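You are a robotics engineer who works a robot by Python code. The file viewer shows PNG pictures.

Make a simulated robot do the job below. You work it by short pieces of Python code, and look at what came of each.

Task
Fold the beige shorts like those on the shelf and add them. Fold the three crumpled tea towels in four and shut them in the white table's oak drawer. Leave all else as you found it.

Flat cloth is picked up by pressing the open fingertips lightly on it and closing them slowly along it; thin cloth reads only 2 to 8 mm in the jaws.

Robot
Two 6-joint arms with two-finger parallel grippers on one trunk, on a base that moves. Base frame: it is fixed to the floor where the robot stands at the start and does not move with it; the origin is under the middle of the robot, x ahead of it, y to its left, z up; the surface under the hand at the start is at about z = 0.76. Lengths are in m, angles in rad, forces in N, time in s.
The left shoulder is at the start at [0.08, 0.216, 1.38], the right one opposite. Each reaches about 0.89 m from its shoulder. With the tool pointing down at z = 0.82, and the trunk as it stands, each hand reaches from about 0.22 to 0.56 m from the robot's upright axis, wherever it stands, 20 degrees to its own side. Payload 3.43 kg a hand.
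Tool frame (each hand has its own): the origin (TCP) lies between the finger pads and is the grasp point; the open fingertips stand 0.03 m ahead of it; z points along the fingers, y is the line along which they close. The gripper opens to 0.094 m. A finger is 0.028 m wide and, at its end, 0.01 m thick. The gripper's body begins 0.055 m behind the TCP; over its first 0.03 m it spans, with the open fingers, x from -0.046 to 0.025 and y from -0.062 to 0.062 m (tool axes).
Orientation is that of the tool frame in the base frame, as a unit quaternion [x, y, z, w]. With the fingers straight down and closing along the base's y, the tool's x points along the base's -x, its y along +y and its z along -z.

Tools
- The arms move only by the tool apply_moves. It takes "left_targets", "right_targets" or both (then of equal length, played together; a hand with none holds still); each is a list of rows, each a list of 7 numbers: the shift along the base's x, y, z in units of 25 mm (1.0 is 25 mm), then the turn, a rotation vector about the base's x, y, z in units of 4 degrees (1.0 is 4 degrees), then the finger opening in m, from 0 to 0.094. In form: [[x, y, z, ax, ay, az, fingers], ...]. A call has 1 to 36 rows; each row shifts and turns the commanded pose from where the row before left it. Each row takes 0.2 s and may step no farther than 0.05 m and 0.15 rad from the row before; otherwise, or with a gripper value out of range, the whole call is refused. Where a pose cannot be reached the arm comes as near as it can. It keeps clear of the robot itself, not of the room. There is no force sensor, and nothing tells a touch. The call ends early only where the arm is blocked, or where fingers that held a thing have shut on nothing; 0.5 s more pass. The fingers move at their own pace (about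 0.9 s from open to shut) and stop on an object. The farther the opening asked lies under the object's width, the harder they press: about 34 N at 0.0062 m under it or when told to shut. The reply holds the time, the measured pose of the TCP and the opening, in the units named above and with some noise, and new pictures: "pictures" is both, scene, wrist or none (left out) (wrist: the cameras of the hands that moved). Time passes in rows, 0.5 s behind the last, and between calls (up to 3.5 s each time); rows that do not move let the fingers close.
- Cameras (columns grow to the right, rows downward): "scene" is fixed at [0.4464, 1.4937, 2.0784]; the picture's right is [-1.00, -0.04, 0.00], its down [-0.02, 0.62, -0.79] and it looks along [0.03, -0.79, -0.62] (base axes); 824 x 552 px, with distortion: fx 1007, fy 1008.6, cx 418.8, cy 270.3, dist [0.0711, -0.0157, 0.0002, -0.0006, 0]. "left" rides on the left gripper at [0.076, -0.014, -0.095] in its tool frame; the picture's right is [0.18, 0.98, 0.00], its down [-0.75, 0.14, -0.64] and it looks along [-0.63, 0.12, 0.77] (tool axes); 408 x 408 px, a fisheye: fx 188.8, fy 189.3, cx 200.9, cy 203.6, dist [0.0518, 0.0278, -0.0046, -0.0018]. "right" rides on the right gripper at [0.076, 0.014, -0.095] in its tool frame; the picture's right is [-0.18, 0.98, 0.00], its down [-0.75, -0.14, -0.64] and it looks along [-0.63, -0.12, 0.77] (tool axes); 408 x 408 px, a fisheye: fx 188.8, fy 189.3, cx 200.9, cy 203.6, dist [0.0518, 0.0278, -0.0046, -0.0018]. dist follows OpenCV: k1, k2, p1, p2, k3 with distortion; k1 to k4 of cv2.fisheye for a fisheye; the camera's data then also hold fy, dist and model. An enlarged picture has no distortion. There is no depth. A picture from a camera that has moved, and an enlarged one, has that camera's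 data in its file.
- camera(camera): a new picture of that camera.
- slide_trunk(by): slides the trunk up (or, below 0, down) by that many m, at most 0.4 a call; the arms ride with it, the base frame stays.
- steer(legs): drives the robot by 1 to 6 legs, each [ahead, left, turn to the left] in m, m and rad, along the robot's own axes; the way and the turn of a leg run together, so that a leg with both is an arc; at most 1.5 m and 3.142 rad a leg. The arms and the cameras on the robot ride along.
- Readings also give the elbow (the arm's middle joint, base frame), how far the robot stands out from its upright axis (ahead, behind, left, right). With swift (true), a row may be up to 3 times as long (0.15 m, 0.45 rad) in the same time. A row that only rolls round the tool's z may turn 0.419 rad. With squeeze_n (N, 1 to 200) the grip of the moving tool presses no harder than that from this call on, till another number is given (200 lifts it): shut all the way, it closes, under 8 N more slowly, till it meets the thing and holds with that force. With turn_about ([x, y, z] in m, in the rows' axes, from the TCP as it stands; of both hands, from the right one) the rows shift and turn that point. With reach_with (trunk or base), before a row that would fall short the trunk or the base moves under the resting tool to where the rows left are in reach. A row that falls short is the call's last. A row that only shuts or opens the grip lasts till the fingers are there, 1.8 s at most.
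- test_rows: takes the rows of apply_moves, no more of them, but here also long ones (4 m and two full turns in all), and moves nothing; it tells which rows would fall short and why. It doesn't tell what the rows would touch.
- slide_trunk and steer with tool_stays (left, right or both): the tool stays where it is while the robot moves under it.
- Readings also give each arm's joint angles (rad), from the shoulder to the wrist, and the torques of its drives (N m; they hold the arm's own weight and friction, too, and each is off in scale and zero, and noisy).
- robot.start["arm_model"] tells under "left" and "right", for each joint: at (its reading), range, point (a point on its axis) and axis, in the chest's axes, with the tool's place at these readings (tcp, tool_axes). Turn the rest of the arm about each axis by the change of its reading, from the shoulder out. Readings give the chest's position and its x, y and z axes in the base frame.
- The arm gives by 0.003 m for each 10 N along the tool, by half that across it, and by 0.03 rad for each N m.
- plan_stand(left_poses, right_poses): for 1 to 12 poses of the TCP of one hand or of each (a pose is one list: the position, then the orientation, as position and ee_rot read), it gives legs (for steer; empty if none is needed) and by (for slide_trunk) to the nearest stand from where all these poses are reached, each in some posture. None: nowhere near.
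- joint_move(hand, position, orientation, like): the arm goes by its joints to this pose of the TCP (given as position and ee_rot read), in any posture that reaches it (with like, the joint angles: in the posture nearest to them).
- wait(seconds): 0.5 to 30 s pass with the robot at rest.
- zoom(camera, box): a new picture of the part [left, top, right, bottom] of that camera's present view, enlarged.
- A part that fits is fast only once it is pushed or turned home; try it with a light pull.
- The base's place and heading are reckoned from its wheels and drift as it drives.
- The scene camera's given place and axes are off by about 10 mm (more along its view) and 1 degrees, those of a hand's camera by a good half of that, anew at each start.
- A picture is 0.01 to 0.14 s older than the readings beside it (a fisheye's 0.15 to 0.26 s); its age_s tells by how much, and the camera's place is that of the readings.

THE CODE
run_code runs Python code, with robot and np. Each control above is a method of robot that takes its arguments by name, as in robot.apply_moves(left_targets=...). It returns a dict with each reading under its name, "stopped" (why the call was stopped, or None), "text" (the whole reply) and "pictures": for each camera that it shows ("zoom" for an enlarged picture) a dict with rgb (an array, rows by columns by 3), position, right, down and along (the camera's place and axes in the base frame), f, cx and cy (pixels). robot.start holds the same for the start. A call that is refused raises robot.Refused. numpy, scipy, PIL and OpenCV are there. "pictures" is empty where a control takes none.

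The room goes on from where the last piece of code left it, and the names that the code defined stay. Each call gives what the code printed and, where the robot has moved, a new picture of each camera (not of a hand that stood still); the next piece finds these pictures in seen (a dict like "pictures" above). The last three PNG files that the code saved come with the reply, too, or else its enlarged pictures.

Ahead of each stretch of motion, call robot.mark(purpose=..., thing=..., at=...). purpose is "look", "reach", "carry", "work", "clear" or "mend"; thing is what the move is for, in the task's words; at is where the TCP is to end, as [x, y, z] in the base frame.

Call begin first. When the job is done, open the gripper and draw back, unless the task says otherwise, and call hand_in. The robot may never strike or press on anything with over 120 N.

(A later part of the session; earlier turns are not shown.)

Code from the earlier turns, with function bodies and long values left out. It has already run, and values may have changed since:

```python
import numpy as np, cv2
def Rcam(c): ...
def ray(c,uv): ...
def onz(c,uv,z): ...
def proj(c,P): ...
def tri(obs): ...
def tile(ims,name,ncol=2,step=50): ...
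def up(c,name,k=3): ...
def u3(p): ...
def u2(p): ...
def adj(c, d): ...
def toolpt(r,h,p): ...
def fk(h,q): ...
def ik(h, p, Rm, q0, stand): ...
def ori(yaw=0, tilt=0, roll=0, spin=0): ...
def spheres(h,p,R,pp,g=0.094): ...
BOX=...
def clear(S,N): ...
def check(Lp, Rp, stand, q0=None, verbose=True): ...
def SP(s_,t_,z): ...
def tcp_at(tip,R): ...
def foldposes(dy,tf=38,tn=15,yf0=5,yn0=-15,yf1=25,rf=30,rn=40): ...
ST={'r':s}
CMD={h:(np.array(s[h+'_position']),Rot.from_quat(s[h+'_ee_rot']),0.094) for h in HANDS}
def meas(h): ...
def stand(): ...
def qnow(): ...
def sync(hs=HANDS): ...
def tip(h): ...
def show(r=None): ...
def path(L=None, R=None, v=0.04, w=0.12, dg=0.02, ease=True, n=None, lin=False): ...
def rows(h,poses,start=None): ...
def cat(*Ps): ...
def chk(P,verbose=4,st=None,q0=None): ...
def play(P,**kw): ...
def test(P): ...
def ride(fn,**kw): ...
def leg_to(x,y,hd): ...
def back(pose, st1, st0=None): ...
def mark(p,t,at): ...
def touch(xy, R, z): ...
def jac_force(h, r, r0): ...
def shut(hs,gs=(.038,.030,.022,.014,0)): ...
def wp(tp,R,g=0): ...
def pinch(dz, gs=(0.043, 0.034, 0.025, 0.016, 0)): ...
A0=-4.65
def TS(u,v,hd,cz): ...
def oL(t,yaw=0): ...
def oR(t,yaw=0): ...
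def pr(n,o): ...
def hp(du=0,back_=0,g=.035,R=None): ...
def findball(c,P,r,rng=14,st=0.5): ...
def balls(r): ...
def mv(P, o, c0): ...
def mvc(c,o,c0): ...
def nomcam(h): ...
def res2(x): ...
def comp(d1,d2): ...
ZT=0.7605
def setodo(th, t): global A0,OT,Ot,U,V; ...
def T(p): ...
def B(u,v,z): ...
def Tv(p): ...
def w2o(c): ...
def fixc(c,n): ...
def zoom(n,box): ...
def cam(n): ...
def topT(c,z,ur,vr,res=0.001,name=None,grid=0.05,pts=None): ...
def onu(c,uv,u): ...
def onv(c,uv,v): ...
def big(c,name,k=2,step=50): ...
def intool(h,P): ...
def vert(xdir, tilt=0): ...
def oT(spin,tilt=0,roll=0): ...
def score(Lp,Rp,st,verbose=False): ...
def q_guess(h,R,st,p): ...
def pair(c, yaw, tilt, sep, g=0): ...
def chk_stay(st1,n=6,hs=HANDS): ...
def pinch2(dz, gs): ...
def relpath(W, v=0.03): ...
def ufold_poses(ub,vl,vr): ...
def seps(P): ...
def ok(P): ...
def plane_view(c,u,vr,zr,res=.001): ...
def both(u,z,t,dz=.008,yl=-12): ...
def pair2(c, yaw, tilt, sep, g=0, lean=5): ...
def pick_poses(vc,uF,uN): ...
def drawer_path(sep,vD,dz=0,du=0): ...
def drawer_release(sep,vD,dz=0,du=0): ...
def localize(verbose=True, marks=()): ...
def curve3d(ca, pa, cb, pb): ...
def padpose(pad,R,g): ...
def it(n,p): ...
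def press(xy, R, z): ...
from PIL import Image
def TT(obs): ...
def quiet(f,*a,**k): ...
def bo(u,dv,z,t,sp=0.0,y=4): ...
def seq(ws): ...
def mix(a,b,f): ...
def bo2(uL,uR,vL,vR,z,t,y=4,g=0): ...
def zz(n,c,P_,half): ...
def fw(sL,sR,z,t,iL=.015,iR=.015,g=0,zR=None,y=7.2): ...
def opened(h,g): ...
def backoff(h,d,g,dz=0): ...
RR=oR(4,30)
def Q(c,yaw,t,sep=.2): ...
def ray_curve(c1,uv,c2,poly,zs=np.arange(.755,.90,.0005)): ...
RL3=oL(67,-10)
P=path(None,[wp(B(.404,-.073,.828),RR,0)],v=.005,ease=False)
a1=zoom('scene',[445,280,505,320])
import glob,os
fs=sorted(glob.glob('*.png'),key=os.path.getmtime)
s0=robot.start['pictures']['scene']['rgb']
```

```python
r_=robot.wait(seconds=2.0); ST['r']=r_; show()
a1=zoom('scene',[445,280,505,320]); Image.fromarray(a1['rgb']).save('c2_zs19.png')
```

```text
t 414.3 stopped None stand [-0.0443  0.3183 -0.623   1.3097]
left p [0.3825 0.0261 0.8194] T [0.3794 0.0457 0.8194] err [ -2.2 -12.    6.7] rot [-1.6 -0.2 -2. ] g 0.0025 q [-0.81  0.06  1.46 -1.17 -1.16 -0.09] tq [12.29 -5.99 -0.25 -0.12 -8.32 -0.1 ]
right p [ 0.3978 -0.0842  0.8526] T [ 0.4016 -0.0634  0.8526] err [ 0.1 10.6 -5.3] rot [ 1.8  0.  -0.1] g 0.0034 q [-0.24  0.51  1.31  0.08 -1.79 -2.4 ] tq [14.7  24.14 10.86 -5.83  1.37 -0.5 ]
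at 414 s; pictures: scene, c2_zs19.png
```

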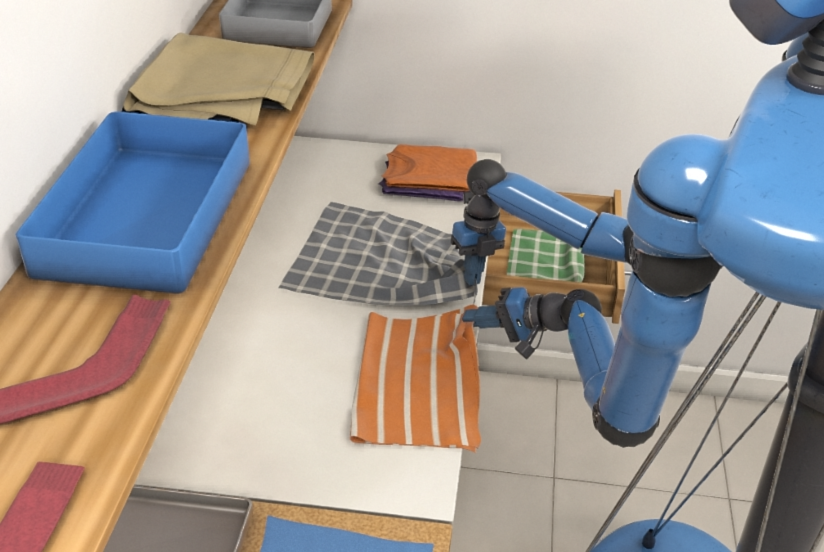

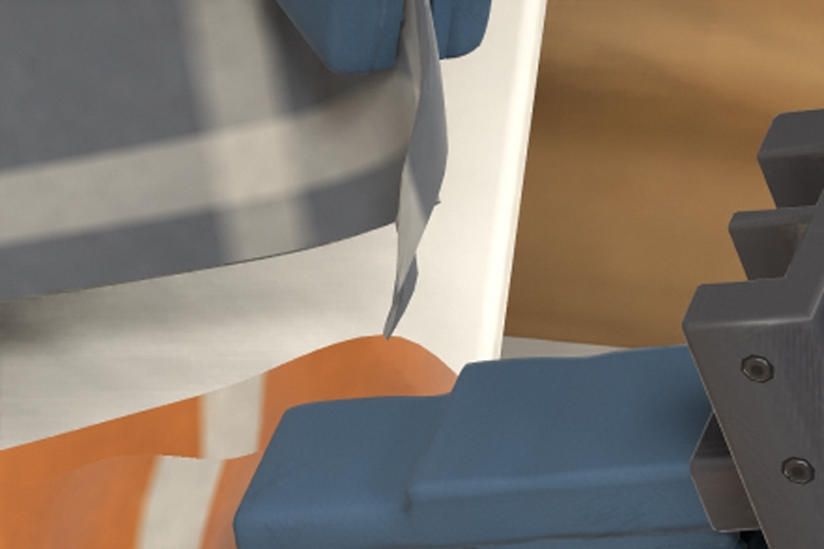

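```python
mark('clear','orange tea towel',B(.418,.034,.781))
L_=[wp(B(.408,.040,.802),RL3,0),wp(B(.416,.034,.781),RL3,0)]
R_=[wp(B(.404,-.036,.824),RR,0),wp(B(.414,-.036,.778),RR,0)]
P=path(L_,R_,v=.014)
w,q=chk(P,verbose=100)
if w>0:
    play(P); show()
    s=cam('scene'); topT(s,ZT+.004,(0.30,0.92),(-0.48,0.45),res=0.001,name='c2_top20.png')
    l=cam('left'); a3=zz('left',l,tip('left'),75)
    Image.fromarray(a3['rgb']).resize((700,700),Image.LANCZOS).save('c2_zr20.png')
```

```text
0 l e0.000 q[-0.8   0.05  1.46 -1.16 -1.19 -0.1 ] dq0.03 m0.82 (0.066, 'table', 'finger') | r e0.000 q[-0.25  0.51  1.33  0.05 -1.8  -2.39] dq0.03 m0.21 (0.113, 'grey', 'finger') | arms 0.075 fore/upper
 7 l e0.000 q[-0.79  0.12  1.31 -1.19 -1.15 -0.02] dq0.02 m0.86 (0.046, 'table', 'finger') | r e0.000 q[-0.31  0.51  1.18  0.05 -1.64 -2.34] dq0.03 m0.37 (0.065, 'table', 'finger') | arms 0.043 body/body
rows 8 worst 0.031
t 416.3 stopped None stand [-0.0443  0.3183 -0.623   1.3097]
left p [0.3913 0.0178 0.7929] T [0.3887 0.038  0.7929] err [-0.2 -0.8  0.2] rot [ 0.2  0.1 -0.2] g 0.0025 q [-0.79  0.13  1.3  -1.19 -1.15 -0.02] tq [ 0.79  7.99  8.92 -0.79 -0.03  0.05]
right p [ 0.41   -0.0585  0.807 ] T [ 0.4122 -0.037   0.807 ] err [ 0.   0.1 -0.9] rot [0.2 0.2 0.1] g 0.0027 q [-0.3   0.51  1.18  0.05 -1.64 -2.35] tq [ 0.33 17.    7.81  0.18  0.13 -0.14]
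Traceback (most recent call last):
  File "code229", line 8, in <module>
    s=cam('scene'); topT(s,ZT+.004,(0.30,0.92),(-0.48,0.45),res=0.001,name='c2_top20.png')
                    ~~~~^^^^^^^^^^^^^^^^^^^^^^^^^^^^^^^^^^^^^^^^^^^^^^^^^^^^^^^^^^^^^^^^^^
  File "code69", line 25, in topT
    return top(c2,z,ur,vr,res,name,grid,pts)
TypeError: 'list' object is not callable
at 416 s; pictures: scene, right, left
```

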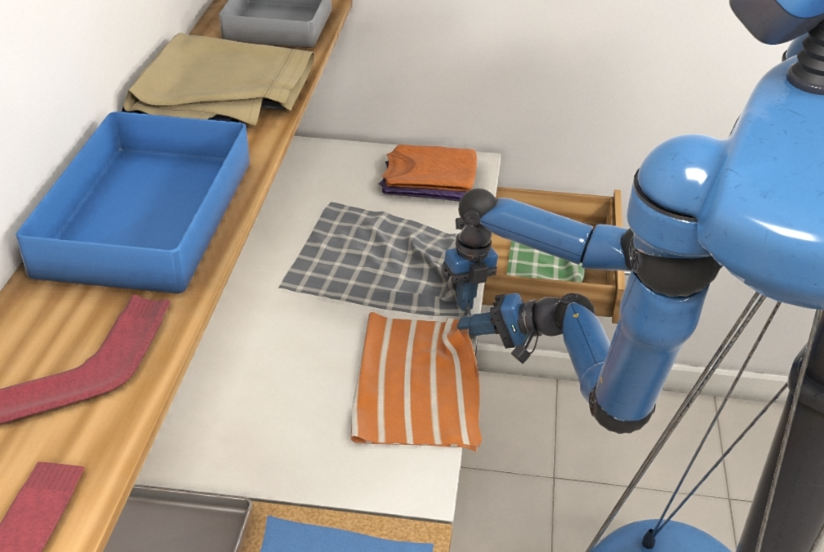

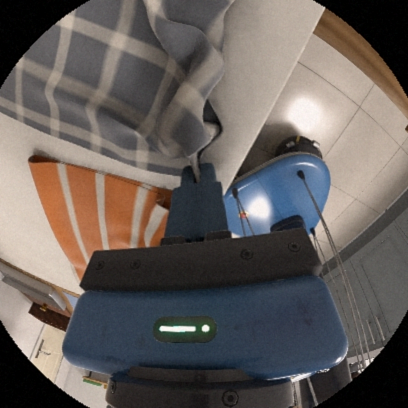

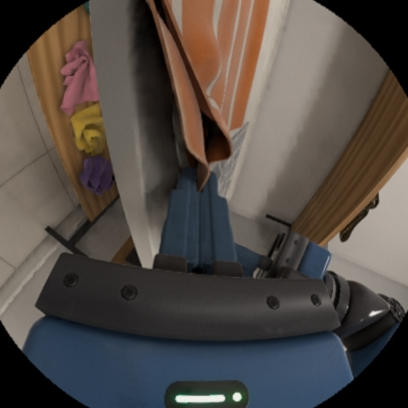

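```python
import cv2
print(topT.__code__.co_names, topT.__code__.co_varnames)
print(np.shape(proj(cam('scene'),np.array([B(.5,0,.76),B(.5,.1,.76)]))))
def topT(c,z,ur,vr,res=0.001,name=None,grid=0.05,pts=None):
    us=np.arange(ur[1],ur[0],-res); vs=np.arange(vr[1],vr[0],-res)
    UU,VV=np.meshgrid(us,vs,indexing='ij')
    o=B(0,0,z); eu=B(1,0,z)-o; ev=B(0,1,z)-o
    Pw=o+UU[...,None]*eu+VV[...,None]*ev
    px=np.asarray(proj(c,Pw.reshape(-1,3)))[:,:2].reshape(*UU.shape,2).astype(np.float32)
    d=(Pw-np.array(c['position']))@np.array(c['along'])
    img=cv2.remap(np.ascontiguousarray(c['rgb']),px[...,0],px[...,1],cv2.INTER_CUBIC,borderValue=(0,0,0))
    img[d<0.002]=0
    ov=img.copy()
    for u in np.arange(np.ceil(ur[0]/grid)*grid,ur[1],grid):
        y=int(round((ur[1]-u)/res)); cv2.line(ov,(0,y),(img.shape[1],y),(0,255,200),1)
    for v in np.arange(np.ceil(vr[0]/grid)*grid,vr[1],grid):
        x=int(round((vr[1]-v)/res)); cv2.line(ov,(x,0),(x,img.shape[0]),(0,255,200),1)
    img=cv2.addWeighted(ov,.35,img,.65,0)
    for u in np.arange(np.ceil(ur[0]/grid)*grid,ur[1],grid):
        cv2.putText(img,'%.2f'%u,(0,int(round((ur[1]-u)/res))-2),cv2.FONT_HERSHEY_SIMPLEX,.38,(255,0,0),1)
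    for v in np.arange(np.ceil(vr[0]/grid)*grid,vr[1],grid):
        cv2.putText(img,'%.2f'%v,(int(round((vr[1]-v)/res))+1,10),cv2.FONT_HERSHEY_SIMPLEX,.38,(255,0,0),1)
    for p_ in (pts or []):
        cv2.circle(img,(int(round((vr[1]-p_[1])/res)),int(round((ur[1]-p_[0])/res))),3,(255,0,255),-1)
    if name: Image.fromarray(img).save(name)
    return img
zs=zoom('scene',[255,185,505,465])
topT(zs,ZT+.004,(0.30,0.92),(-0.48,0.45),res=0.001,name='c2_top20.png')
l=cam('left'); a3=zz('left',l,tip('left'),75)
Image.fromarray(a3['rgb']).resize((700,700),Image.LANCZOS).save('c2_zr20.png')
a1=zoom('scene',[405,275,505,375]); Image.fromarray(a1['rgb']).save('c2_zs20.png')
```

```text
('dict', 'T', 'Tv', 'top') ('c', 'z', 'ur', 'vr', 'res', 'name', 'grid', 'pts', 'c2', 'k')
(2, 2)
at 416 s; pictures: c2_top20.png, c2_zr20.png, c2_zs20.png
```

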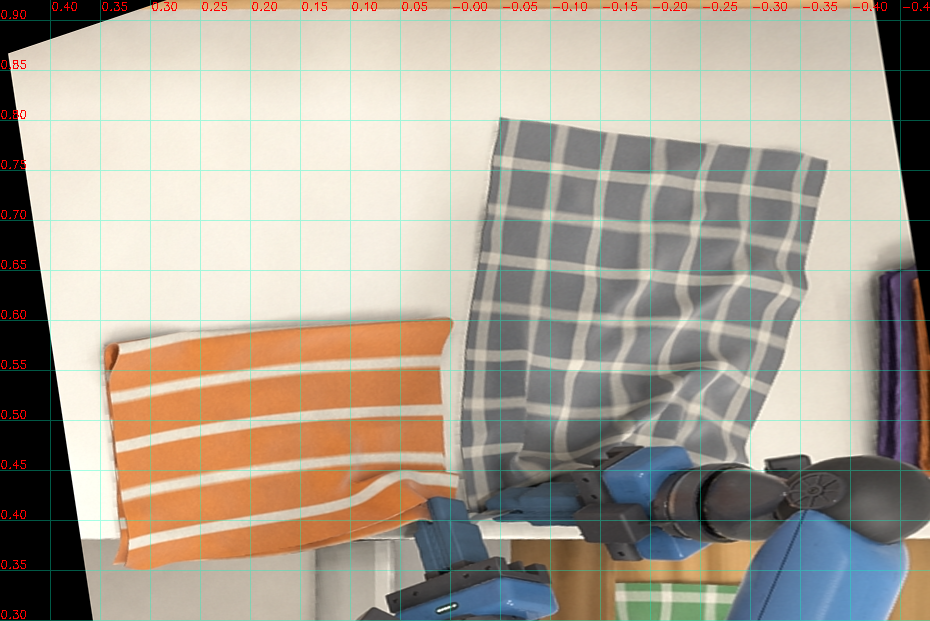

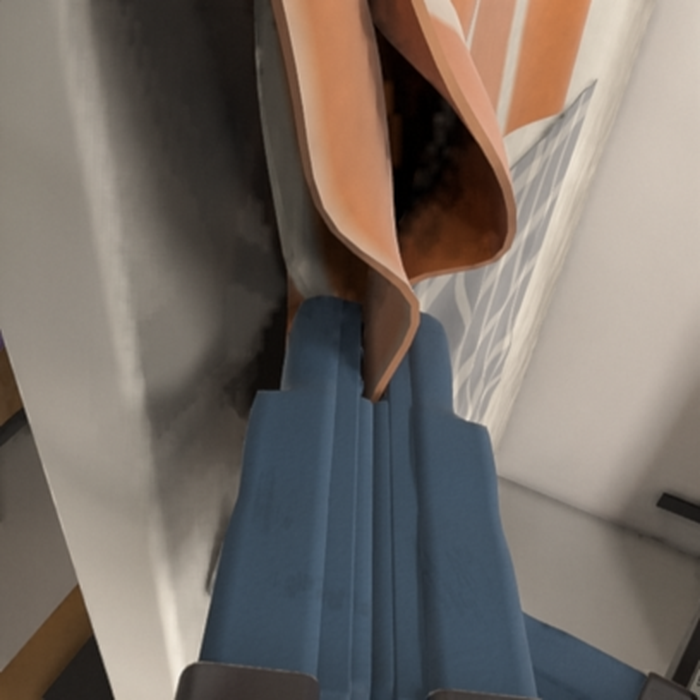

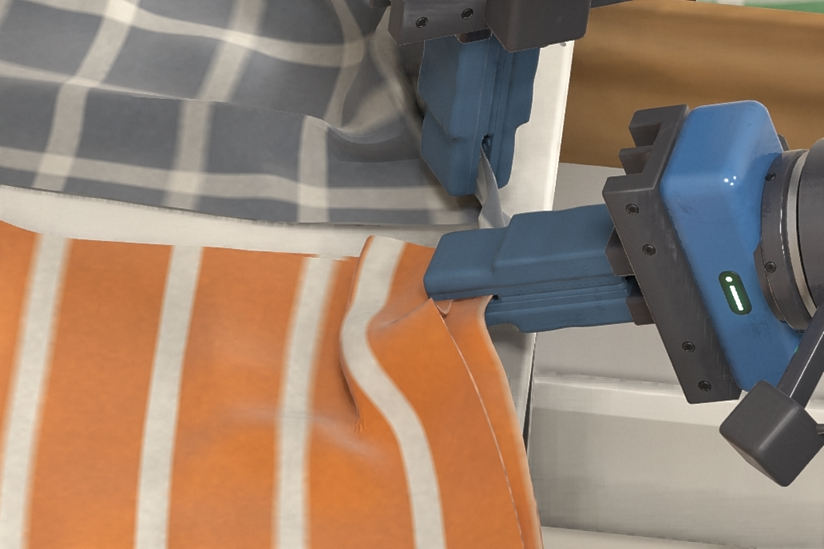

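```python
mark('work','orange tea towel',B(.36,.034,.77))
L_=[wp(B(.39,.033,.778),RL3,0),wp(B(.359,.032,.770),RL3,0)]
R_=[wp(B(.392,-.037,.777),RR,0),wp(B(.364,-.038,.772),RR,0)]
P=path(L_,R_,v=.014)
w,q=chk(P,verbose=100)
if w>0:
    play(P); show()
    zs=zoom('scene',[255,185,515,465])
    topT(zs,ZT+.004,(0.28,0.92),(-0.48,0.45),res=0.001,name='c2_top21.png')
    l=cam('left'); a3=zz('left',l,tip('left'),110)
    Image.fromarray(a3['rgb']).resize((700,700),Image.LANCZOS).save('c2_zr21.png')
```

```text
0 l e0.000 q[-0.8   0.12  1.31 -1.19 -1.16 -0.02] dq0.01 m0.84 (0.045, 'table', 'finger') | r e0.000 q[-0.31  0.49  1.21  0.05 -1.65 -2.34] dq0.02 m0.36 (0.065, 'table', 'finger') | arms 0.044 body/body
 5 l e0.000 q[-0.94  0.11  1.29 -1.2  -1.27  0.07] dq0.01 m0.73 (0.072, 'table', 'finger') | r e0.000 q[-0.28  0.36  1.4   0.05 -1.71 -2.37] dq0.02 m0.30 (0.062, 'table', 'finger') | arms 0.049 body/body
rows 6 worst 0.044
t 417.9 stopped None stand [-0.0443  0.3183 -0.623   1.3097]
left p [0.3349 0.0196 0.7819] T [0.3323 0.0362 0.7819] err [ 0.4 -0.6  0.2] rot [ 0.2  0.1 -0.2] g 0.0025 q [-0.94  0.12  1.28 -1.2  -1.27  0.07] tq [ 0.86  7.73  8.7  -0.82 -0.13  0.04]
right p [ 0.3597 -0.0576  0.8012] T [ 0.3619 -0.0393  0.8012] err [-0.3 -0.2 -0.7] rot [0.2 0.2 0.1] g 0.0027 q [-0.27  0.36  1.4   0.05 -1.71 -2.38] tq [ 0.15 15.25  6.86  0.12 -0.01 -0.07]
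at 418 s; pictures: scene, right, left, c2_top21.png, c2_zr21.png
```

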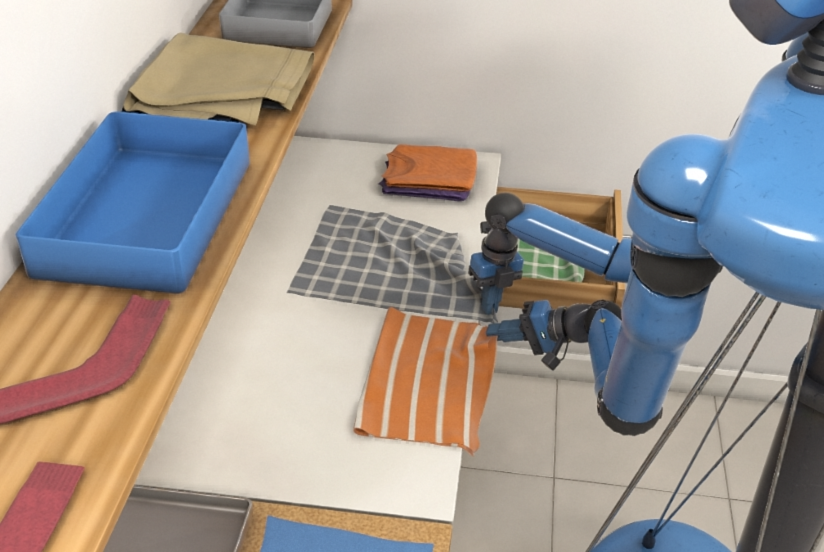

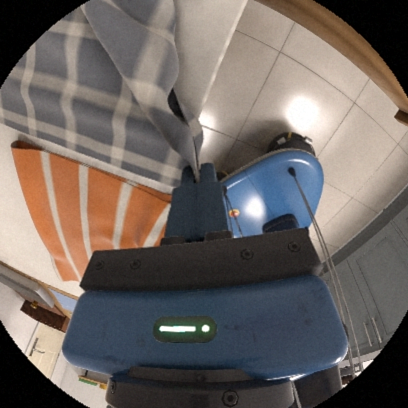

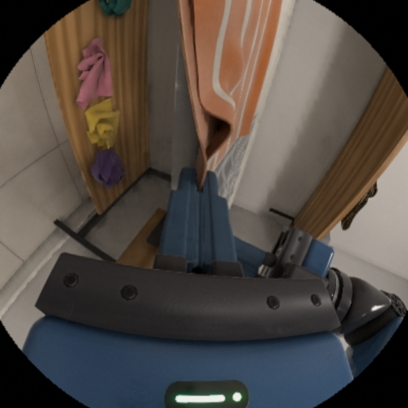

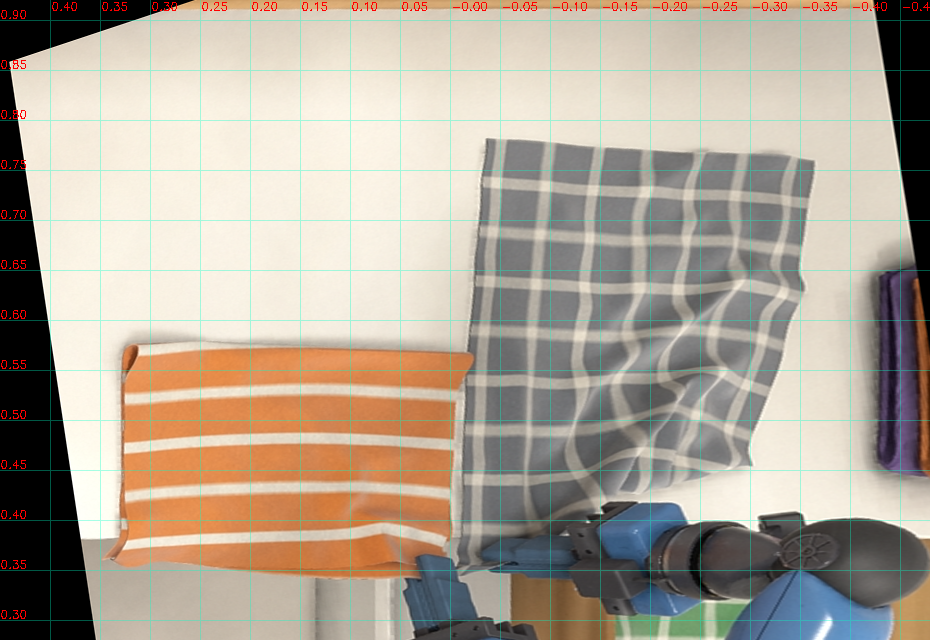

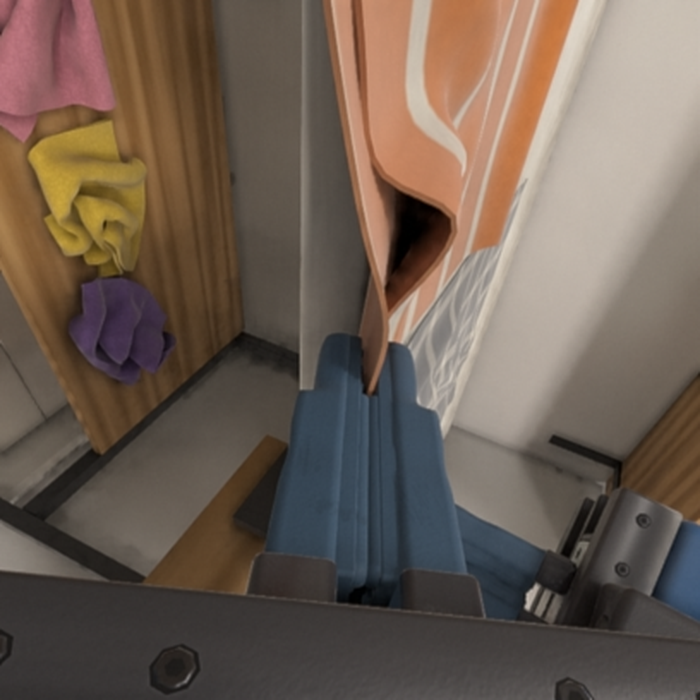

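```python
BOX['grey']=((0.40,-0.36,.7),(.78,-.03,.772))
mark('clear','orange tea towel',B(.327,.036,.776))
play({'left':[opened('left',.018)],'right':[opened('right',.028)]})
RF2=oL(0,-89.99)
L_=[wp(B(.325,.038,.777),oL(66,-10),.018),wp(B(.335,.11,.85),oL(48,-32),.04),wp(B(.46,.17,.865),oL(16,-68),.068),wp(B(.552,.165,.81),RF2,.072)]
R_=[wp(B(.362,-.042,.805),RR,.028),wp(B(.34,-.06,.83),oR(18,22),.04),wp(B(.312,.02,.805),oR(46,6),.05),wp(B(.312,.14,.765),oR(62,0),.055)]
P=path(L_,R_,v=.04,w=.135)
w,q=chk(P,verbose=3)
print(ok(P))
```

```text
0 l e0.000 q[-0.99  0.1   1.32 -1.19 -1.33  0.07] dq0.05 m0.68 (0.091, 'table', 'finger') | r e0.000 q[-0.28  0.36  1.45  0.05 -1.76 -2.37] dq0.05 m0.24 (0.042, 'grey', 'finger') | arms 0.049 fore/upper
 3 l e0.000 q[-0.89 -0.18  1.92 -0.83 -1.26 -0.48] dq0.24 m0.65 (0.128, 'table', 'finger') | r e0.000 q[-0.19  0.28  1.67  0.16 -1.79 -2.33] dq0.07 m0.22 (0.084, 'grey', 'finger') | arms 0.084 fore/fore
 6 l e0.000 q[-0.53 -0.24  2.21 -0.27 -1.32 -1.24] dq0.26 m0.36 (0.135, 'table', 'finger') | r e0.000 q[-0.11  0.11  1.85  0.29 -1.62 -2.27] dq0.08 m0.38 (0.099, 'grey', 'finger') | arms 0.149 body/body
 9 l e0.000 q[-0.15 -0.01  2.12  0.1  -1.69 -1.86] dq0.17 m0.31 (0.135, 'table', 'finger') | r e0.000 q[-0.16 -0.12  1.98  0.36 -1.28 -2.16] dq0.13 m0.59 (0.107, 'grey', 'finger') | arms 0.171 finger/finger
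12 l e0.000 q[-0.02  0.28  1.77  0.12 -1.91 -2.27] dq0.14 m0.10 (0.134, 'table', 'finger') | r e0.000 q[-0.39 -0.31  1.95  0.27 -0.77 -1.92] dq0.20 m0.61 (0.124, 'table', 'finger') | arms 0.193 finger/finger
15 l e0.000 q[-0.02  0.49  1.32 -0.   -1.8  -2.56] dq0.10 m0.20 (0.098, 'table', 'finger') | r e0.000 q[-0.81 -0.34  1.77 -0.56 -0.42 -0.93] dq0.28 m0.79 (0.111, 'table', 'finger') | arms 0.175 upper/body
rows 16 worst 0.014
left hand would fall short: row 2 (row 2: the arm would meet the robot's body; short by 0.016 m and 0.035 rad; another posture of the arm reaches the last pose; with reach_with the robot looks for a place from which the rows are in reach)
False
at 419 s; pictures: scene, right, left
```

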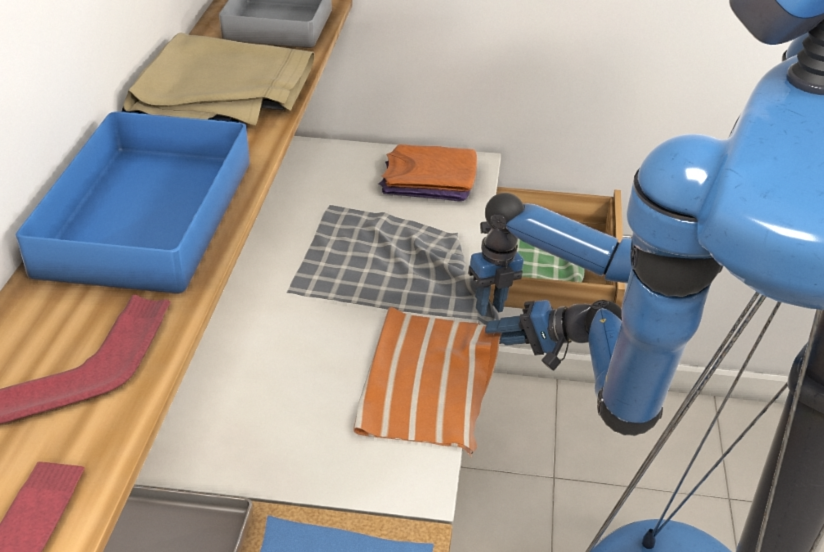

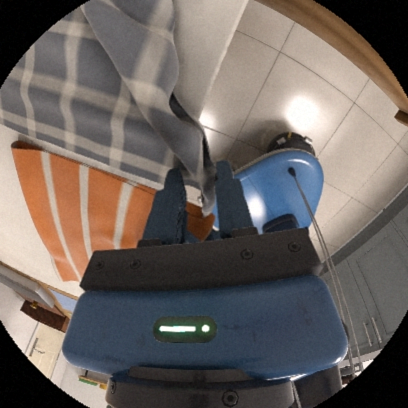

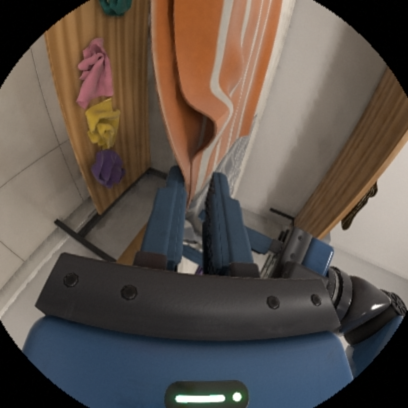

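```python
def oRs(t,y,sp): return ori(A0+y,t,0,sp)
print((oRs(62,0,-90).inv()*oR(62,0)).magnitude())
def fold2_orange(dv=0.0,tn=62,yn=0):
    Lw=[wp(B(.552,.165,.760),oL(0,-89.99),0),wp(B(.552,.147,.83),oL(0,-89.99),0),wp(B(.552,.09,.888),oL(0,-89.99),0),wp(B(.552,.04,.915),oL(2,-89.99),0),wp(B(.552,.095,.897),oL(12,-89.99),0),wp(B(.552,.16,.852),oL(26,-89.99),0),wp(B(.552,.204,.777),oL(38,-89.99),0)]
    Rw=[wp(B(.378,.144,.767),oRs(tn,yn,-90),0),wp(B(.378,.127,.85),oRs(tn,yn,-75),0),wp(B(.378,.078,.915),oRs(tn,yn,-58),0),wp(B(.378,.034,.94),oRs(tn,yn,-50),0),wp(B(.378,.095,.921),oRs(tn,yn,-58),0),wp(B(.378,.166,.87),oRs(tn,yn,-74),0),wp(B(.378,.216,.779),oRs(tn,yn,-90),0)]
    return Lw,Rw
Lw,Rw=fold2_orange()
for st in [stand(),TS(-.12,.28,-25),TS(-.14,.25,-18),TS(-.15,.28,-20),TS(-.15,.22,-10),TS(-.15,.30,-15),TS(-.13,.33,-20),TS(-.16,.33,-22)]:
    st=tuple(st[:3])+(1.31,)
    print(np.round(T([st[0],st[1],0])[:2],3),round(np.degrees(st[2])-A0,1),round(quiet(score,Lw,Rw,st),3))
print(A0)
score(Lw,Rw,tuple(TS(-.15,.28,-20)[:3])+(1.31,),True)
```

```text
3.1415926535897927
Traceback (most recent call last):
  File "code233", line 8, in <module>
    for st in [stand(),TS(-.12,.28,-25),TS(-.14,.25,-18),TS(-.15,.28,-20),TS(-.15,.22,-10),TS(-.15,.30,-15),TS(-.13,.33,-20),TS(-.16,.33,-22)]:
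                       ~~^^^^^^^^^^^^^^
TypeError: TS() missing 1 required positional argument: 'cz'
at 419 s; pictures: none, as the robot has not moved
```

```python
def oRs(t,y,sp): return ori(A0+y,t,0,-sp)
print((oRs(62,0,-90).inv()*oR(62,0)).magnitude(), np.round(Tv(oRs(62,0,-50).apply([1,0,0])),2))
Lw,Rw=fold2_orange()
for a_ in [(-.065,.315,-31.5),(-.12,.28,-25),(-.14,.25,-18),(-.15,.28,-20),(-.15,.22,-10),(-.15,.30,-15),(-.13,.33,-20),(-.16,.33,-22),(-.12,.36,-25)]:
    print(a_,round(quiet(score,Lw,Rw,TS(*a_,1.31)),3))
score(Lw,Rw,TS(-.15,.28,-20,1.31),True)
```

```text
0.0 [-0.3  -0.77 -0.57]
(-0.065, 0.315, -31.5) 0.015
(-0.12, 0.28, -25) -0.009
(-0.14, 0.25, -18) -3.692
(-0.15, 0.28, -20) -3.164
(-0.15, 0.22, -10) -3.222
(-0.15, 0.3, -15) -3.214
(-0.13, 0.33, -20) -3.1
(-0.16, 0.33, -22) -0.155
(-0.12, 0.36, -25) -3.049
 0 l e0.018 q[-0.13  0.9   0.43 -0.   -1.33 -2.66] dq0.67 m0.34 (0.048, 'table', 'finger') | r e0.000 q[-0.64 -0.05  1.51 -0.58 -0.47 -0.91] dq1.13 m1.05 (0.054, 'table', 'finger') | arms 0.159 body/finger
 1 l e0.000 q[-0.16  0.99  0.45 -0.   -1.44 -2.63] dq0.11 m0.37 (0.118, 'table', 'finger') | r e0.000 q[-0.59 -0.08  1.81 -0.33 -0.69 -0.94] dq0.29 m0.76 (0.122, 'table', 'finger') | arms 0.154 body/finger
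 2 l e0.005 q[-0.23  1.24  0.12 -0.   -1.35 -2.56] dq0.34 m0.08 (0.121, 'shelf', 'cam') | r e0.000 q[-0.44 -0.07  2.01 -0.1  -0.86 -0.9 ] dq0.23 m0.56 (0.178, 'table', 'body') | arms 0.151 body/finger
 3 l e0.027 q[-0.29  1.29  0.12  0.03 -1.38 -2.51] dq0.05 m0.08 (0.106, 'shelf', 'cam') | r e0.000 q[-0.3  -0.05  2.07  0.06 -0.94 -0.93] dq0.16 m0.49 (0.185, 'grey', 'finger') | arms 0.152 body/finger
 4 l e1.014 q[ 0.03  2.16  0.03  1.65 -0.68 -3.  ] dq1.62 m0.00 (0.119, 'shelf', 'cam') | r e0.000 q[-0.49 -0.06  2.02 -0.16 -0.88 -0.84] dq0.21 m0.55 (0.183, 'table', 'body') | arms 0.152 body/finger
 5 l e0.831 q[ 0.23  2.16  0.03  1.33 -1.97 -3.  ] dq1.28 m0.00 (0.134, 'table', 'finger') | r e0.000 q[-0.7  -0.04  1.83 -0.44 -0.79 -0.8 ] dq0.28 m0.73 (0.141, 'table', 'body') | arms 0.154 body/finger
 6 l e1.055 q[ 0.28  2.16  0.03  1.71 -0.98 -3.  ] dq0.98 m0.00 (0.046, 'table', 'body') | r e0.000 q[-0.83  0.02  1.48 -0.78 -0.62 -0.65] dq0.36 m1.04 (0.061, 'table', 'finger') | arms 0.159 body/finger
at 419 s; pictures: none, as the robot has not moved
```

```python
tn,yn=56,6
L_=[wp(B(.333,.046,.781),oL(60,-18),.018),wp(B(.335,.11,.85),oL(42,-38),.04),wp(B(.46,.17,.86),oL(16,-68),.068),wp(B(.552,.165,.81),RF2,.072)]
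R_=[wp(B(.362,-.042,.805),RR,.028),wp(B(.34,-.06,.83),oR(18,22),.04),wp(B(.312,.02,.805),oR(42,10),.05),wp(B(.315,.138,.765),oR(tn,yn),.055)]
P=path(L_,R_,v=.04,w=.135)
w,q=chk(P,verbose=100); print(ok(P))
Lw,Rw=fold2_orange(tn=tn,yn=yn)
Pall=path(L_+Lw,R_+Rw,v=.09,w=.25,dg=.1,ease=False)
print(len(Pall['left'])); print(ok(Pall)); w2,q=chk(Pall,verbose=3)
```

```text
0 l e0.000 q[-0.95  0.07  1.37 -1.15 -1.26  0.  ] dq0.09 m0.74 (0.082, 'table', 'finger') | r e0.000 q[-0.28  0.36  1.43  0.05 -1.75 -2.37] dq0.03 m0.26 (0.036, 'grey', 'finger') | arms 0.053 fore/fore
14 l e0.000 q[-0.02  0.49  1.32 -0.   -1.8  -2.56] dq0.10 m0.20 (0.098, 'table', 'finger') | r e0.000 q[-0.7  -0.32  1.83 -0.06 -0.53 -1.5 ] dq0.15 m0.74 (0.105, 'table', 'finger') | arms 0.175 upper/body
rows 15 worst 0.016
True
31
True
 0 l e0.000 q[-0.95  0.02  1.46 -1.1  -1.25 -0.07] dq0.18 m0.76 (0.092, 'table', 'finger') | r e0.000 q[-0.28  0.36  1.46  0.05 -1.78 -2.37] dq0.07 m0.23 (0.047, 'grey', 'finger') | arms 0.049 fore/upper
 3 l e0.000 q[-0.82 -0.19  1.96 -0.68 -1.21 -0.65] dq0.22 m0.61 (0.123, 'table', 'finger') | r e0.000 q[-0.2   0.29  1.65  0.15 -1.79 -2.34] dq0.07 m0.21 (0.08, 'grey', 'finger') | arms 0.094 fore/fore
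 6 l e0.000 q[-0.53 -0.22  2.2  -0.21 -1.36 -1.27] dq0.20 m0.36 (0.138, 'table', 'finger') | r e0.000 q[-0.12  0.15  1.81  0.27 -1.68 -2.29] dq0.06 m0.33 (0.097, 'grey', 'finger') | arms 0.144 body/body
 9 l e0.000 q[-0.17 -0.03  2.13  0.09 -1.67 -1.83] dq0.16 m0.33 (0.13, 'table', 'finger') | r e0.000 q[-0.15 -0.06  1.95  0.35 -1.41 -2.2 ] dq0.11 m0.60 (0.104, 'grey', 'finger') | arms 0.164 finger/finger
12 l e0.000 q[-0.03  0.24  1.82  0.14 -1.89 -2.2 ] dq0.12 m0.12 (0.135, 'table', 'finger') | r e0.000 q[-0.31 -0.24  1.97  0.34 -1.01 -2.05] dq0.15 m0.59 (0.122, 'grey', 'finger') | arms 0.188 finger/finger
15 l e0.000 q[-0.02  0.48  1.35  0.01 -1.81 -2.53] dq0.15 m0.19 (0.102, 'table', 'finger') | r e0.000 q[-0.69 -0.32  1.84 -0.03 -0.56 -1.54] dq0.19 m0.73 (0.106, 'table', 'finger') | arms 0.177 upper/body
18 l e0.000 q[-0.03  0.49  1.23 -0.   -1.72 -2.55] dq0.07 m0.28 (0.072, 'table', 'finger') | r e0.000 q[-0.67 -0.16  1.79 -0.01 -0.65 -1.44] dq0.10 m0.78 (0.076, 'table', 'finger') | arms 0.134 fore/body
21 l e0.000 q[-0.1   0.61  1.3  -0.   -1.91 -2.48] dq0.05 m0.10 (0.133, 'shelf', 'cam') | r e0.000 q[-0.54 -0.14  2.08  0.13 -0.97 -1.26] dq0.08 m0.49 (0.169, 'table', 'finger') | arms 0.117 fore/body
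24 l e0.000 q[-0.14  0.7   1.26  0.09 -1.89 -2.41] dq0.11 m0.12 (0.109, 'shelf', 'cam') | r e0.000 q[-0.38 -0.09  2.16  0.26 -1.13 -1.21] dq0.05 m0.40 (0.189, 'grey', 'finger') | arms 0.131 fore/body
27 l e0.000 q[ 0.12  0.39  1.57  0.38 -1.76 -2.59] dq0.10 m0.25 (0.144, 'table', 'finger') | r e0.000 q[-0.73 -0.14  2.03 -0.07 -0.92 -1.17] dq0.09 m0.54 (0.154, 'table', 'finger') | arms 0.124 fore/body
30 l e0.000 q[ 0.33  0.25  1.41  0.64 -1.51 -2.9 ] dq0.12 m0.10 (0.046, 'table', 'body') | r e0.000 q[-0.92 -0.11  1.68 -0.35 -0.64 -1.14] dq0.15 m0.88 (0.062, 'table', 'finger') | arms 0.142 upper/fore
rows 31 worst 0.013
at 419 s; pictures: scene
```

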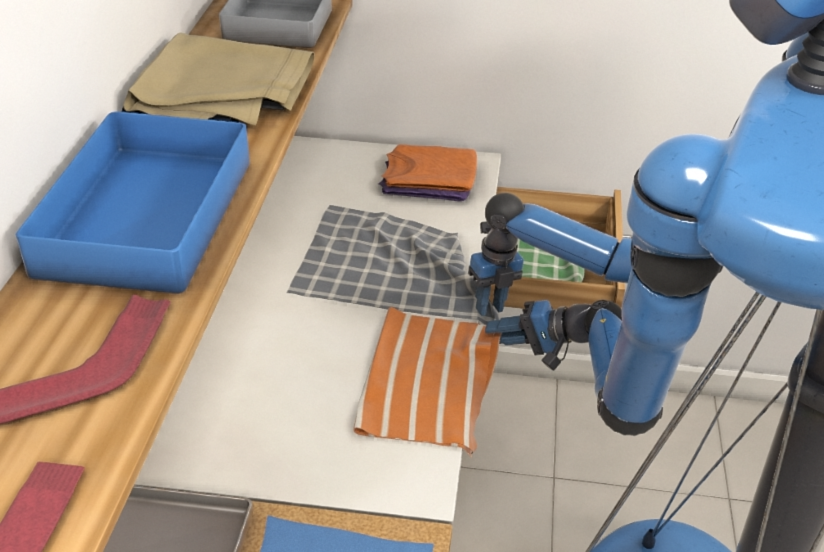

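```python
L_=[wp(B(.330,.048,.781),oL(59,-20),.018),wp(B(.322,.10,.84),oL(42,-38),.035),wp(B(.46,.17,.86),oL(16,-68),.068),wp(B(.552,.165,.81),RF2,.072)]
R_=[wp(B(.362,-.042,.805),RR,.028),wp(B(.34,-.06,.83),oR(18,22),.04),wp(B(.308,.02,.805),oR(42,10),.05),wp(B(.310,.138,.765),oR(tn,yn),.055)]
P=path(L_,R_,v=.04,w=.135)
w,q=chk(P,verbose=100)
if w>0 and ok(P):
    mark('reach','orange tea towel',B(.552,.165,.81))
    play(P); show()
    zs=zoom('scene',[255,185,515,465]); r=cam('right'); l=cam('left')
    ims=[topT(c,ZT+.004,(0.30,0.62),(-0.08,0.40),res=0.0006) for c in (zs,l)]
    Image.fromarray(np.vstack(ims)).save('c2_top22.png')
    a2=zz('right',r,B(.36,.15,.755),80)
    Image.fromarray(a2['rgb']).resize((816,816),Image.LANCZOS).save('c2_zr22.png')
```

```text
0 l e0.000 q[-0.95  0.07  1.37 -1.16 -1.26  0.01] dq0.09 m0.75 (0.081, 'table', 'finger') | r e0.000 q[-0.28  0.36  1.43  0.05 -1.74 -2.37] dq0.03 m0.27 (0.034, 'grey', 'finger') | arms 0.053 fore/fore
14 l e0.000 q[-0.02  0.49  1.32 -0.   -1.8  -2.56] dq0.10 m0.20 (0.098, 'table', 'finger') | r e0.000 q[-0.7  -0.33  1.84 -0.06 -0.53 -1.5 ] dq0.16 m0.73 (0.109, 'table', 'finger') | arms 0.176 upper/body
rows 15 worst 0.016
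t 422.9 stopped None stand [-0.0443  0.3183 -0.623   1.3097]
left p [0.5619 0.1337 0.8401] T [0.5516 0.1644 0.8401] err [-0.4 -0.5  0.1] rot [ 0.1 -0.1 -0. ] g 0.072 q [-0.03  0.49  1.31 -0.   -1.8  -2.55] tq [ 0.52 12.52  8.83 -0.09  0.1   0.15]
right p [0.2933 0.122  0.7818] T [0.2843 0.1357 0.7818] err [-1.   0.4  0. ] rot [ 0.1 -0.1  0.1] g 0.0548 q [-0.69 -0.34  1.84 -0.03 -0.52 -1.53] tq [ 0.71  4.33  7.89  0.18  0.94 -0.12]
at 423 s; pictures: scene, right, left, c2_top22.png, c2_zr22.png
```

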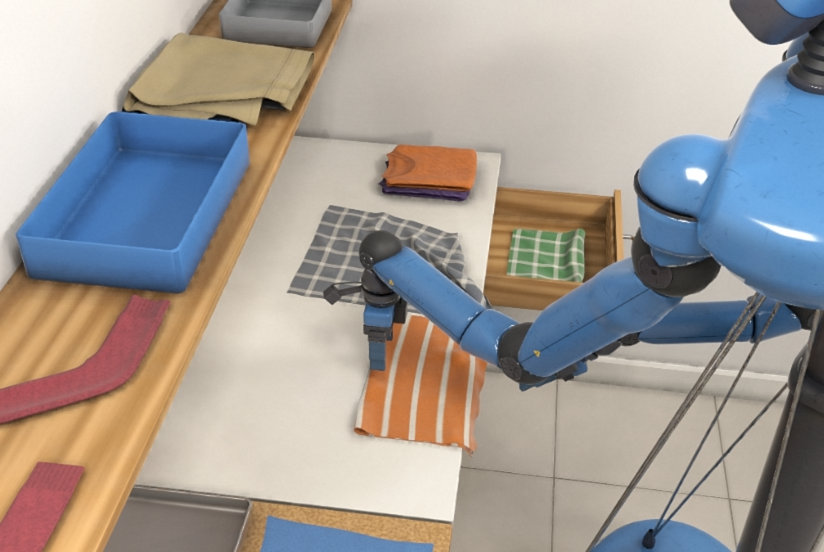

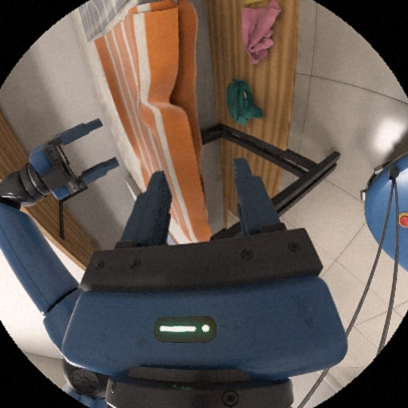

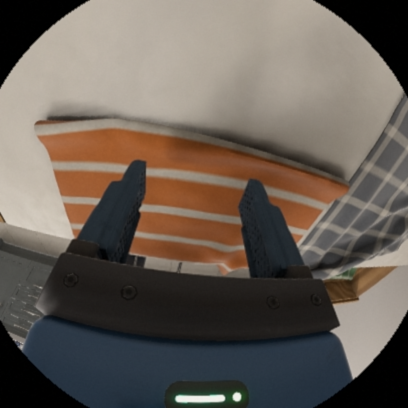

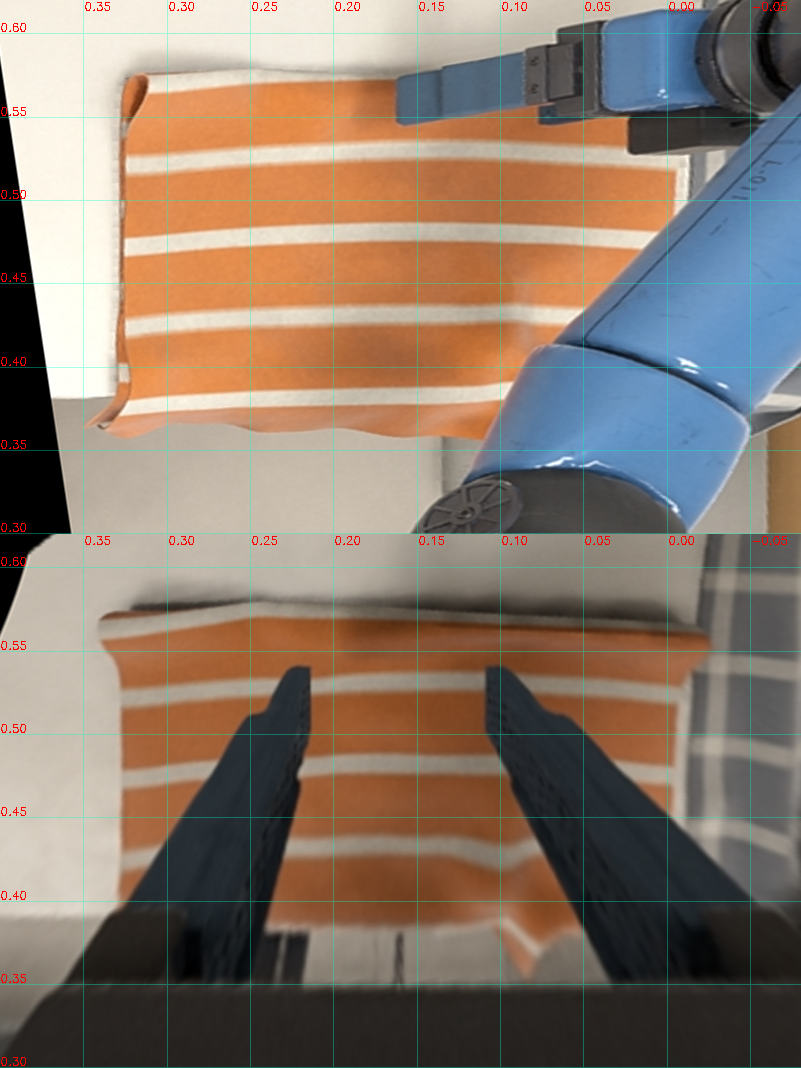

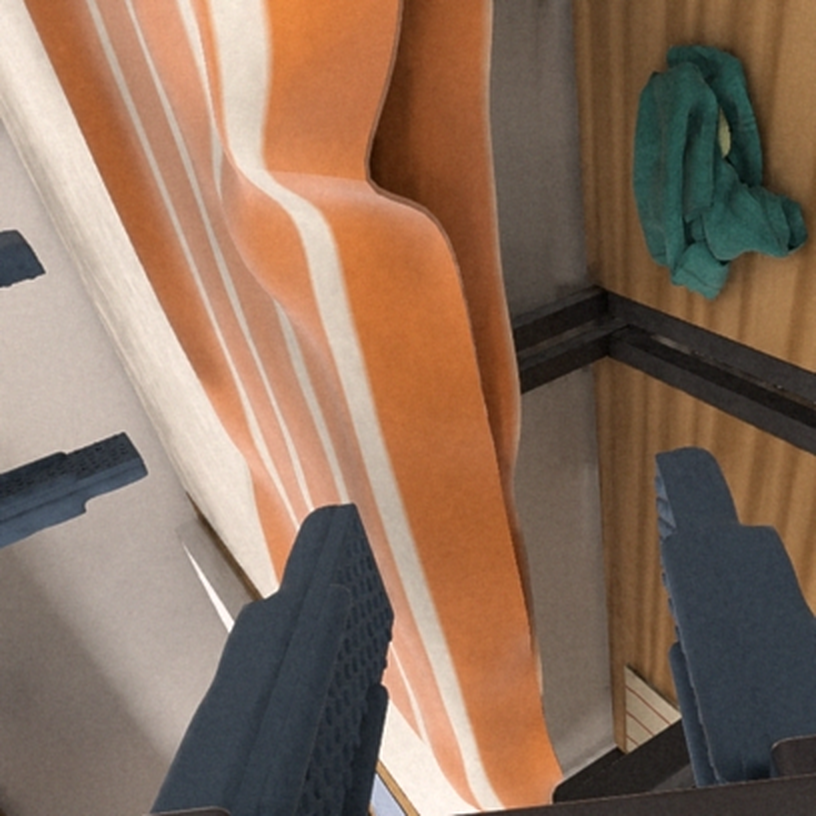

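```python
k=408/816
for px in [(455,260),(480,370),(497,460),(520,560),(537,680)]:
    print('top',px,np.round(T(np.ravel(onu(a2,(px[0]*k,px[1]*k),.36))),4))
for px in [(492,150),(503,280),(520,400),(514,480),(530,590)]:
    print('low',px,np.round(T(np.ravel(onu(a2,(px[0]*k,px[1]*k),.366))),4))
print(np.round(T(np.array(a2['position'])),3))
```

```text
top (455, 260) [0.36   0.1051 0.7396]
top (480, 370) [0.36   0.1315 0.7379]
top (497, 460) [0.36   0.1573 0.7372]
top (520, 560) [0.36   0.1929 0.7348]
top (537, 680) [0.36   0.2457 0.7353]
low (492, 150) [0.366  0.0881 0.7228]
low (503, 280) [0.366  0.1154 0.7243]
low (520, 400) [0.366  0.1472 0.7239]
low (514, 480) [0.366  0.17   0.7294]
low (530, 590) [0.366  0.2118 0.7294]
[0.194 0.045 0.828]
at 423 s; pictures: none, as the robot has not moved
```

```python
_play=play; got=[]
play=lambda P,**k: got.append(P)
try:
    pinch2({'left':.0008},(.058,.044,.030,.016,0))
except Exception as e: print('err',e)
play=_play
for P_ in got:
    for h in P_: print(h,[(np.round(T(x[0])[2],4),x[2]) for x in P_[h]])
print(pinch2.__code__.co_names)
print(T(CMD['left'][0]),CMD['left'][2])
```

```text
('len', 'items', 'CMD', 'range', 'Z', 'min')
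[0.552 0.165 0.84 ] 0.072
at 423 s; pictures: none, as the robot has not moved
```

```python
P_=pinch2({'left':.0008},(.058,.044,.030,.016,0))
for h in P_: print(h,[(np.round(T(x[0])[2],4),x[2]) for x in P_[h]])
mark('work','orange tea towel',B(.551,.162,.76))
P=path([wp(B(.551,.162,.785),RF2,.072),wp(B(.551,.162,.7600),RF2,.072)],None,v=.018)
w,q=chk(P,verbose=100)
if w>0:
    play(P); show()
    play(pinch2({'left':.0008},(.058,.044,.030,.016,0))); show()
    zs=zoom('scene',[255,185,515,465]); r=cam('right'); l=cam('left')
    topT(zs,ZT+.004,(0.30,0.62),(-0.08,0.40),res=0.0006,name='c2_top23.png')
    a2=zz('right',r,B(.36,.15,.755),80); a3=zz('left',l,tip('left'),70)
    Image.fromarray(np.hstack([a2['rgb'],a3['rgb']])).resize((1400,700),Image.LANCZOS).save('c2_zr23.png')
```

```text
left [(np.float64(0.8396), 0.058), (np.float64(0.8392), 0.044), (np.float64(0.8392), 0.03), (np.float64(0.8392), 0.016), (np.float64(0.8392), 0)]
 0 l e0.000 q[-0.02  0.49  1.3  -0.   -1.79 -2.56] dq0.02 m0.22 (0.092, 'table', 'finger') | r e0.000 q[-0.7  -0.33  1.84 -0.06 -0.53 -1.5 ] dq0.03 m0.73 (0.109, 'table', 'finger') | arms 0.176 upper/body
 4 l e0.000 q[-0.03  0.48  1.17 -0.   -1.65 -2.55] dq0.02 m0.36 (0.048, 'table', 'finger') | r e0.000 q[-0.7  -0.33  1.84 -0.06 -0.53 -1.5 ] dq0.00 m0.73 (0.109, 'table', 'finger') | arms 0.175 upper/body
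rows 5 worst 0.033
t 424.3 stopped None stand [-0.0443  0.3184 -0.623   1.3098]
left p [0.5612 0.1308 0.7923] T [0.5511 0.1615 0.7923] err [ 0.  -0.5  2.3] rot [-0.  -0.3 -0. ] g 0.072 q [-0.04  0.49  1.17 -0.   -1.65 -2.55] tq [ 0.52 11.42  6.43 -0.09  0.11  0.12]
right p [0.2932 0.1216 0.7819] T [0.2842 0.1353 0.7819] err [-1.1 -0.   0.1] rot [0.1 0.  0.2] g 0.0548 q [-0.68 -0.34  1.84 -0.02 -0.52 -1.54] tq [ 0.36  3.83  7.94  0.05  1.09 -0.07]
t 432.4 stopped None stand [-0.0443  0.3183 -0.623   1.3098]
left p [0.5616 0.131  0.7922] T [0.5515 0.1617 0.7922] err [ 0.4 -0.3  3. ] rot [-0.4 -0.2 -0.2] g 0.0055 q [-0.03  0.49  1.17  0.   -1.65 -2.55] tq [ 0.48  9.97  5.7  -0.05 -0.05  0.08]
right p [0.2934 0.1215 0.7819] T [0.2844 0.1352 0.7819] err [-0.9 -0.1  0.1] rot [0.1 0.  0.2] g 0.0548 q [-0.68 -0.34  1.84 -0.02 -0.52 -1.54] tq [ 0.18  3.58  8.1   0.09  1.03 -0.09]
at 432 s; pictures: scene, left, c2_top23.png, c2_zr23.png
```

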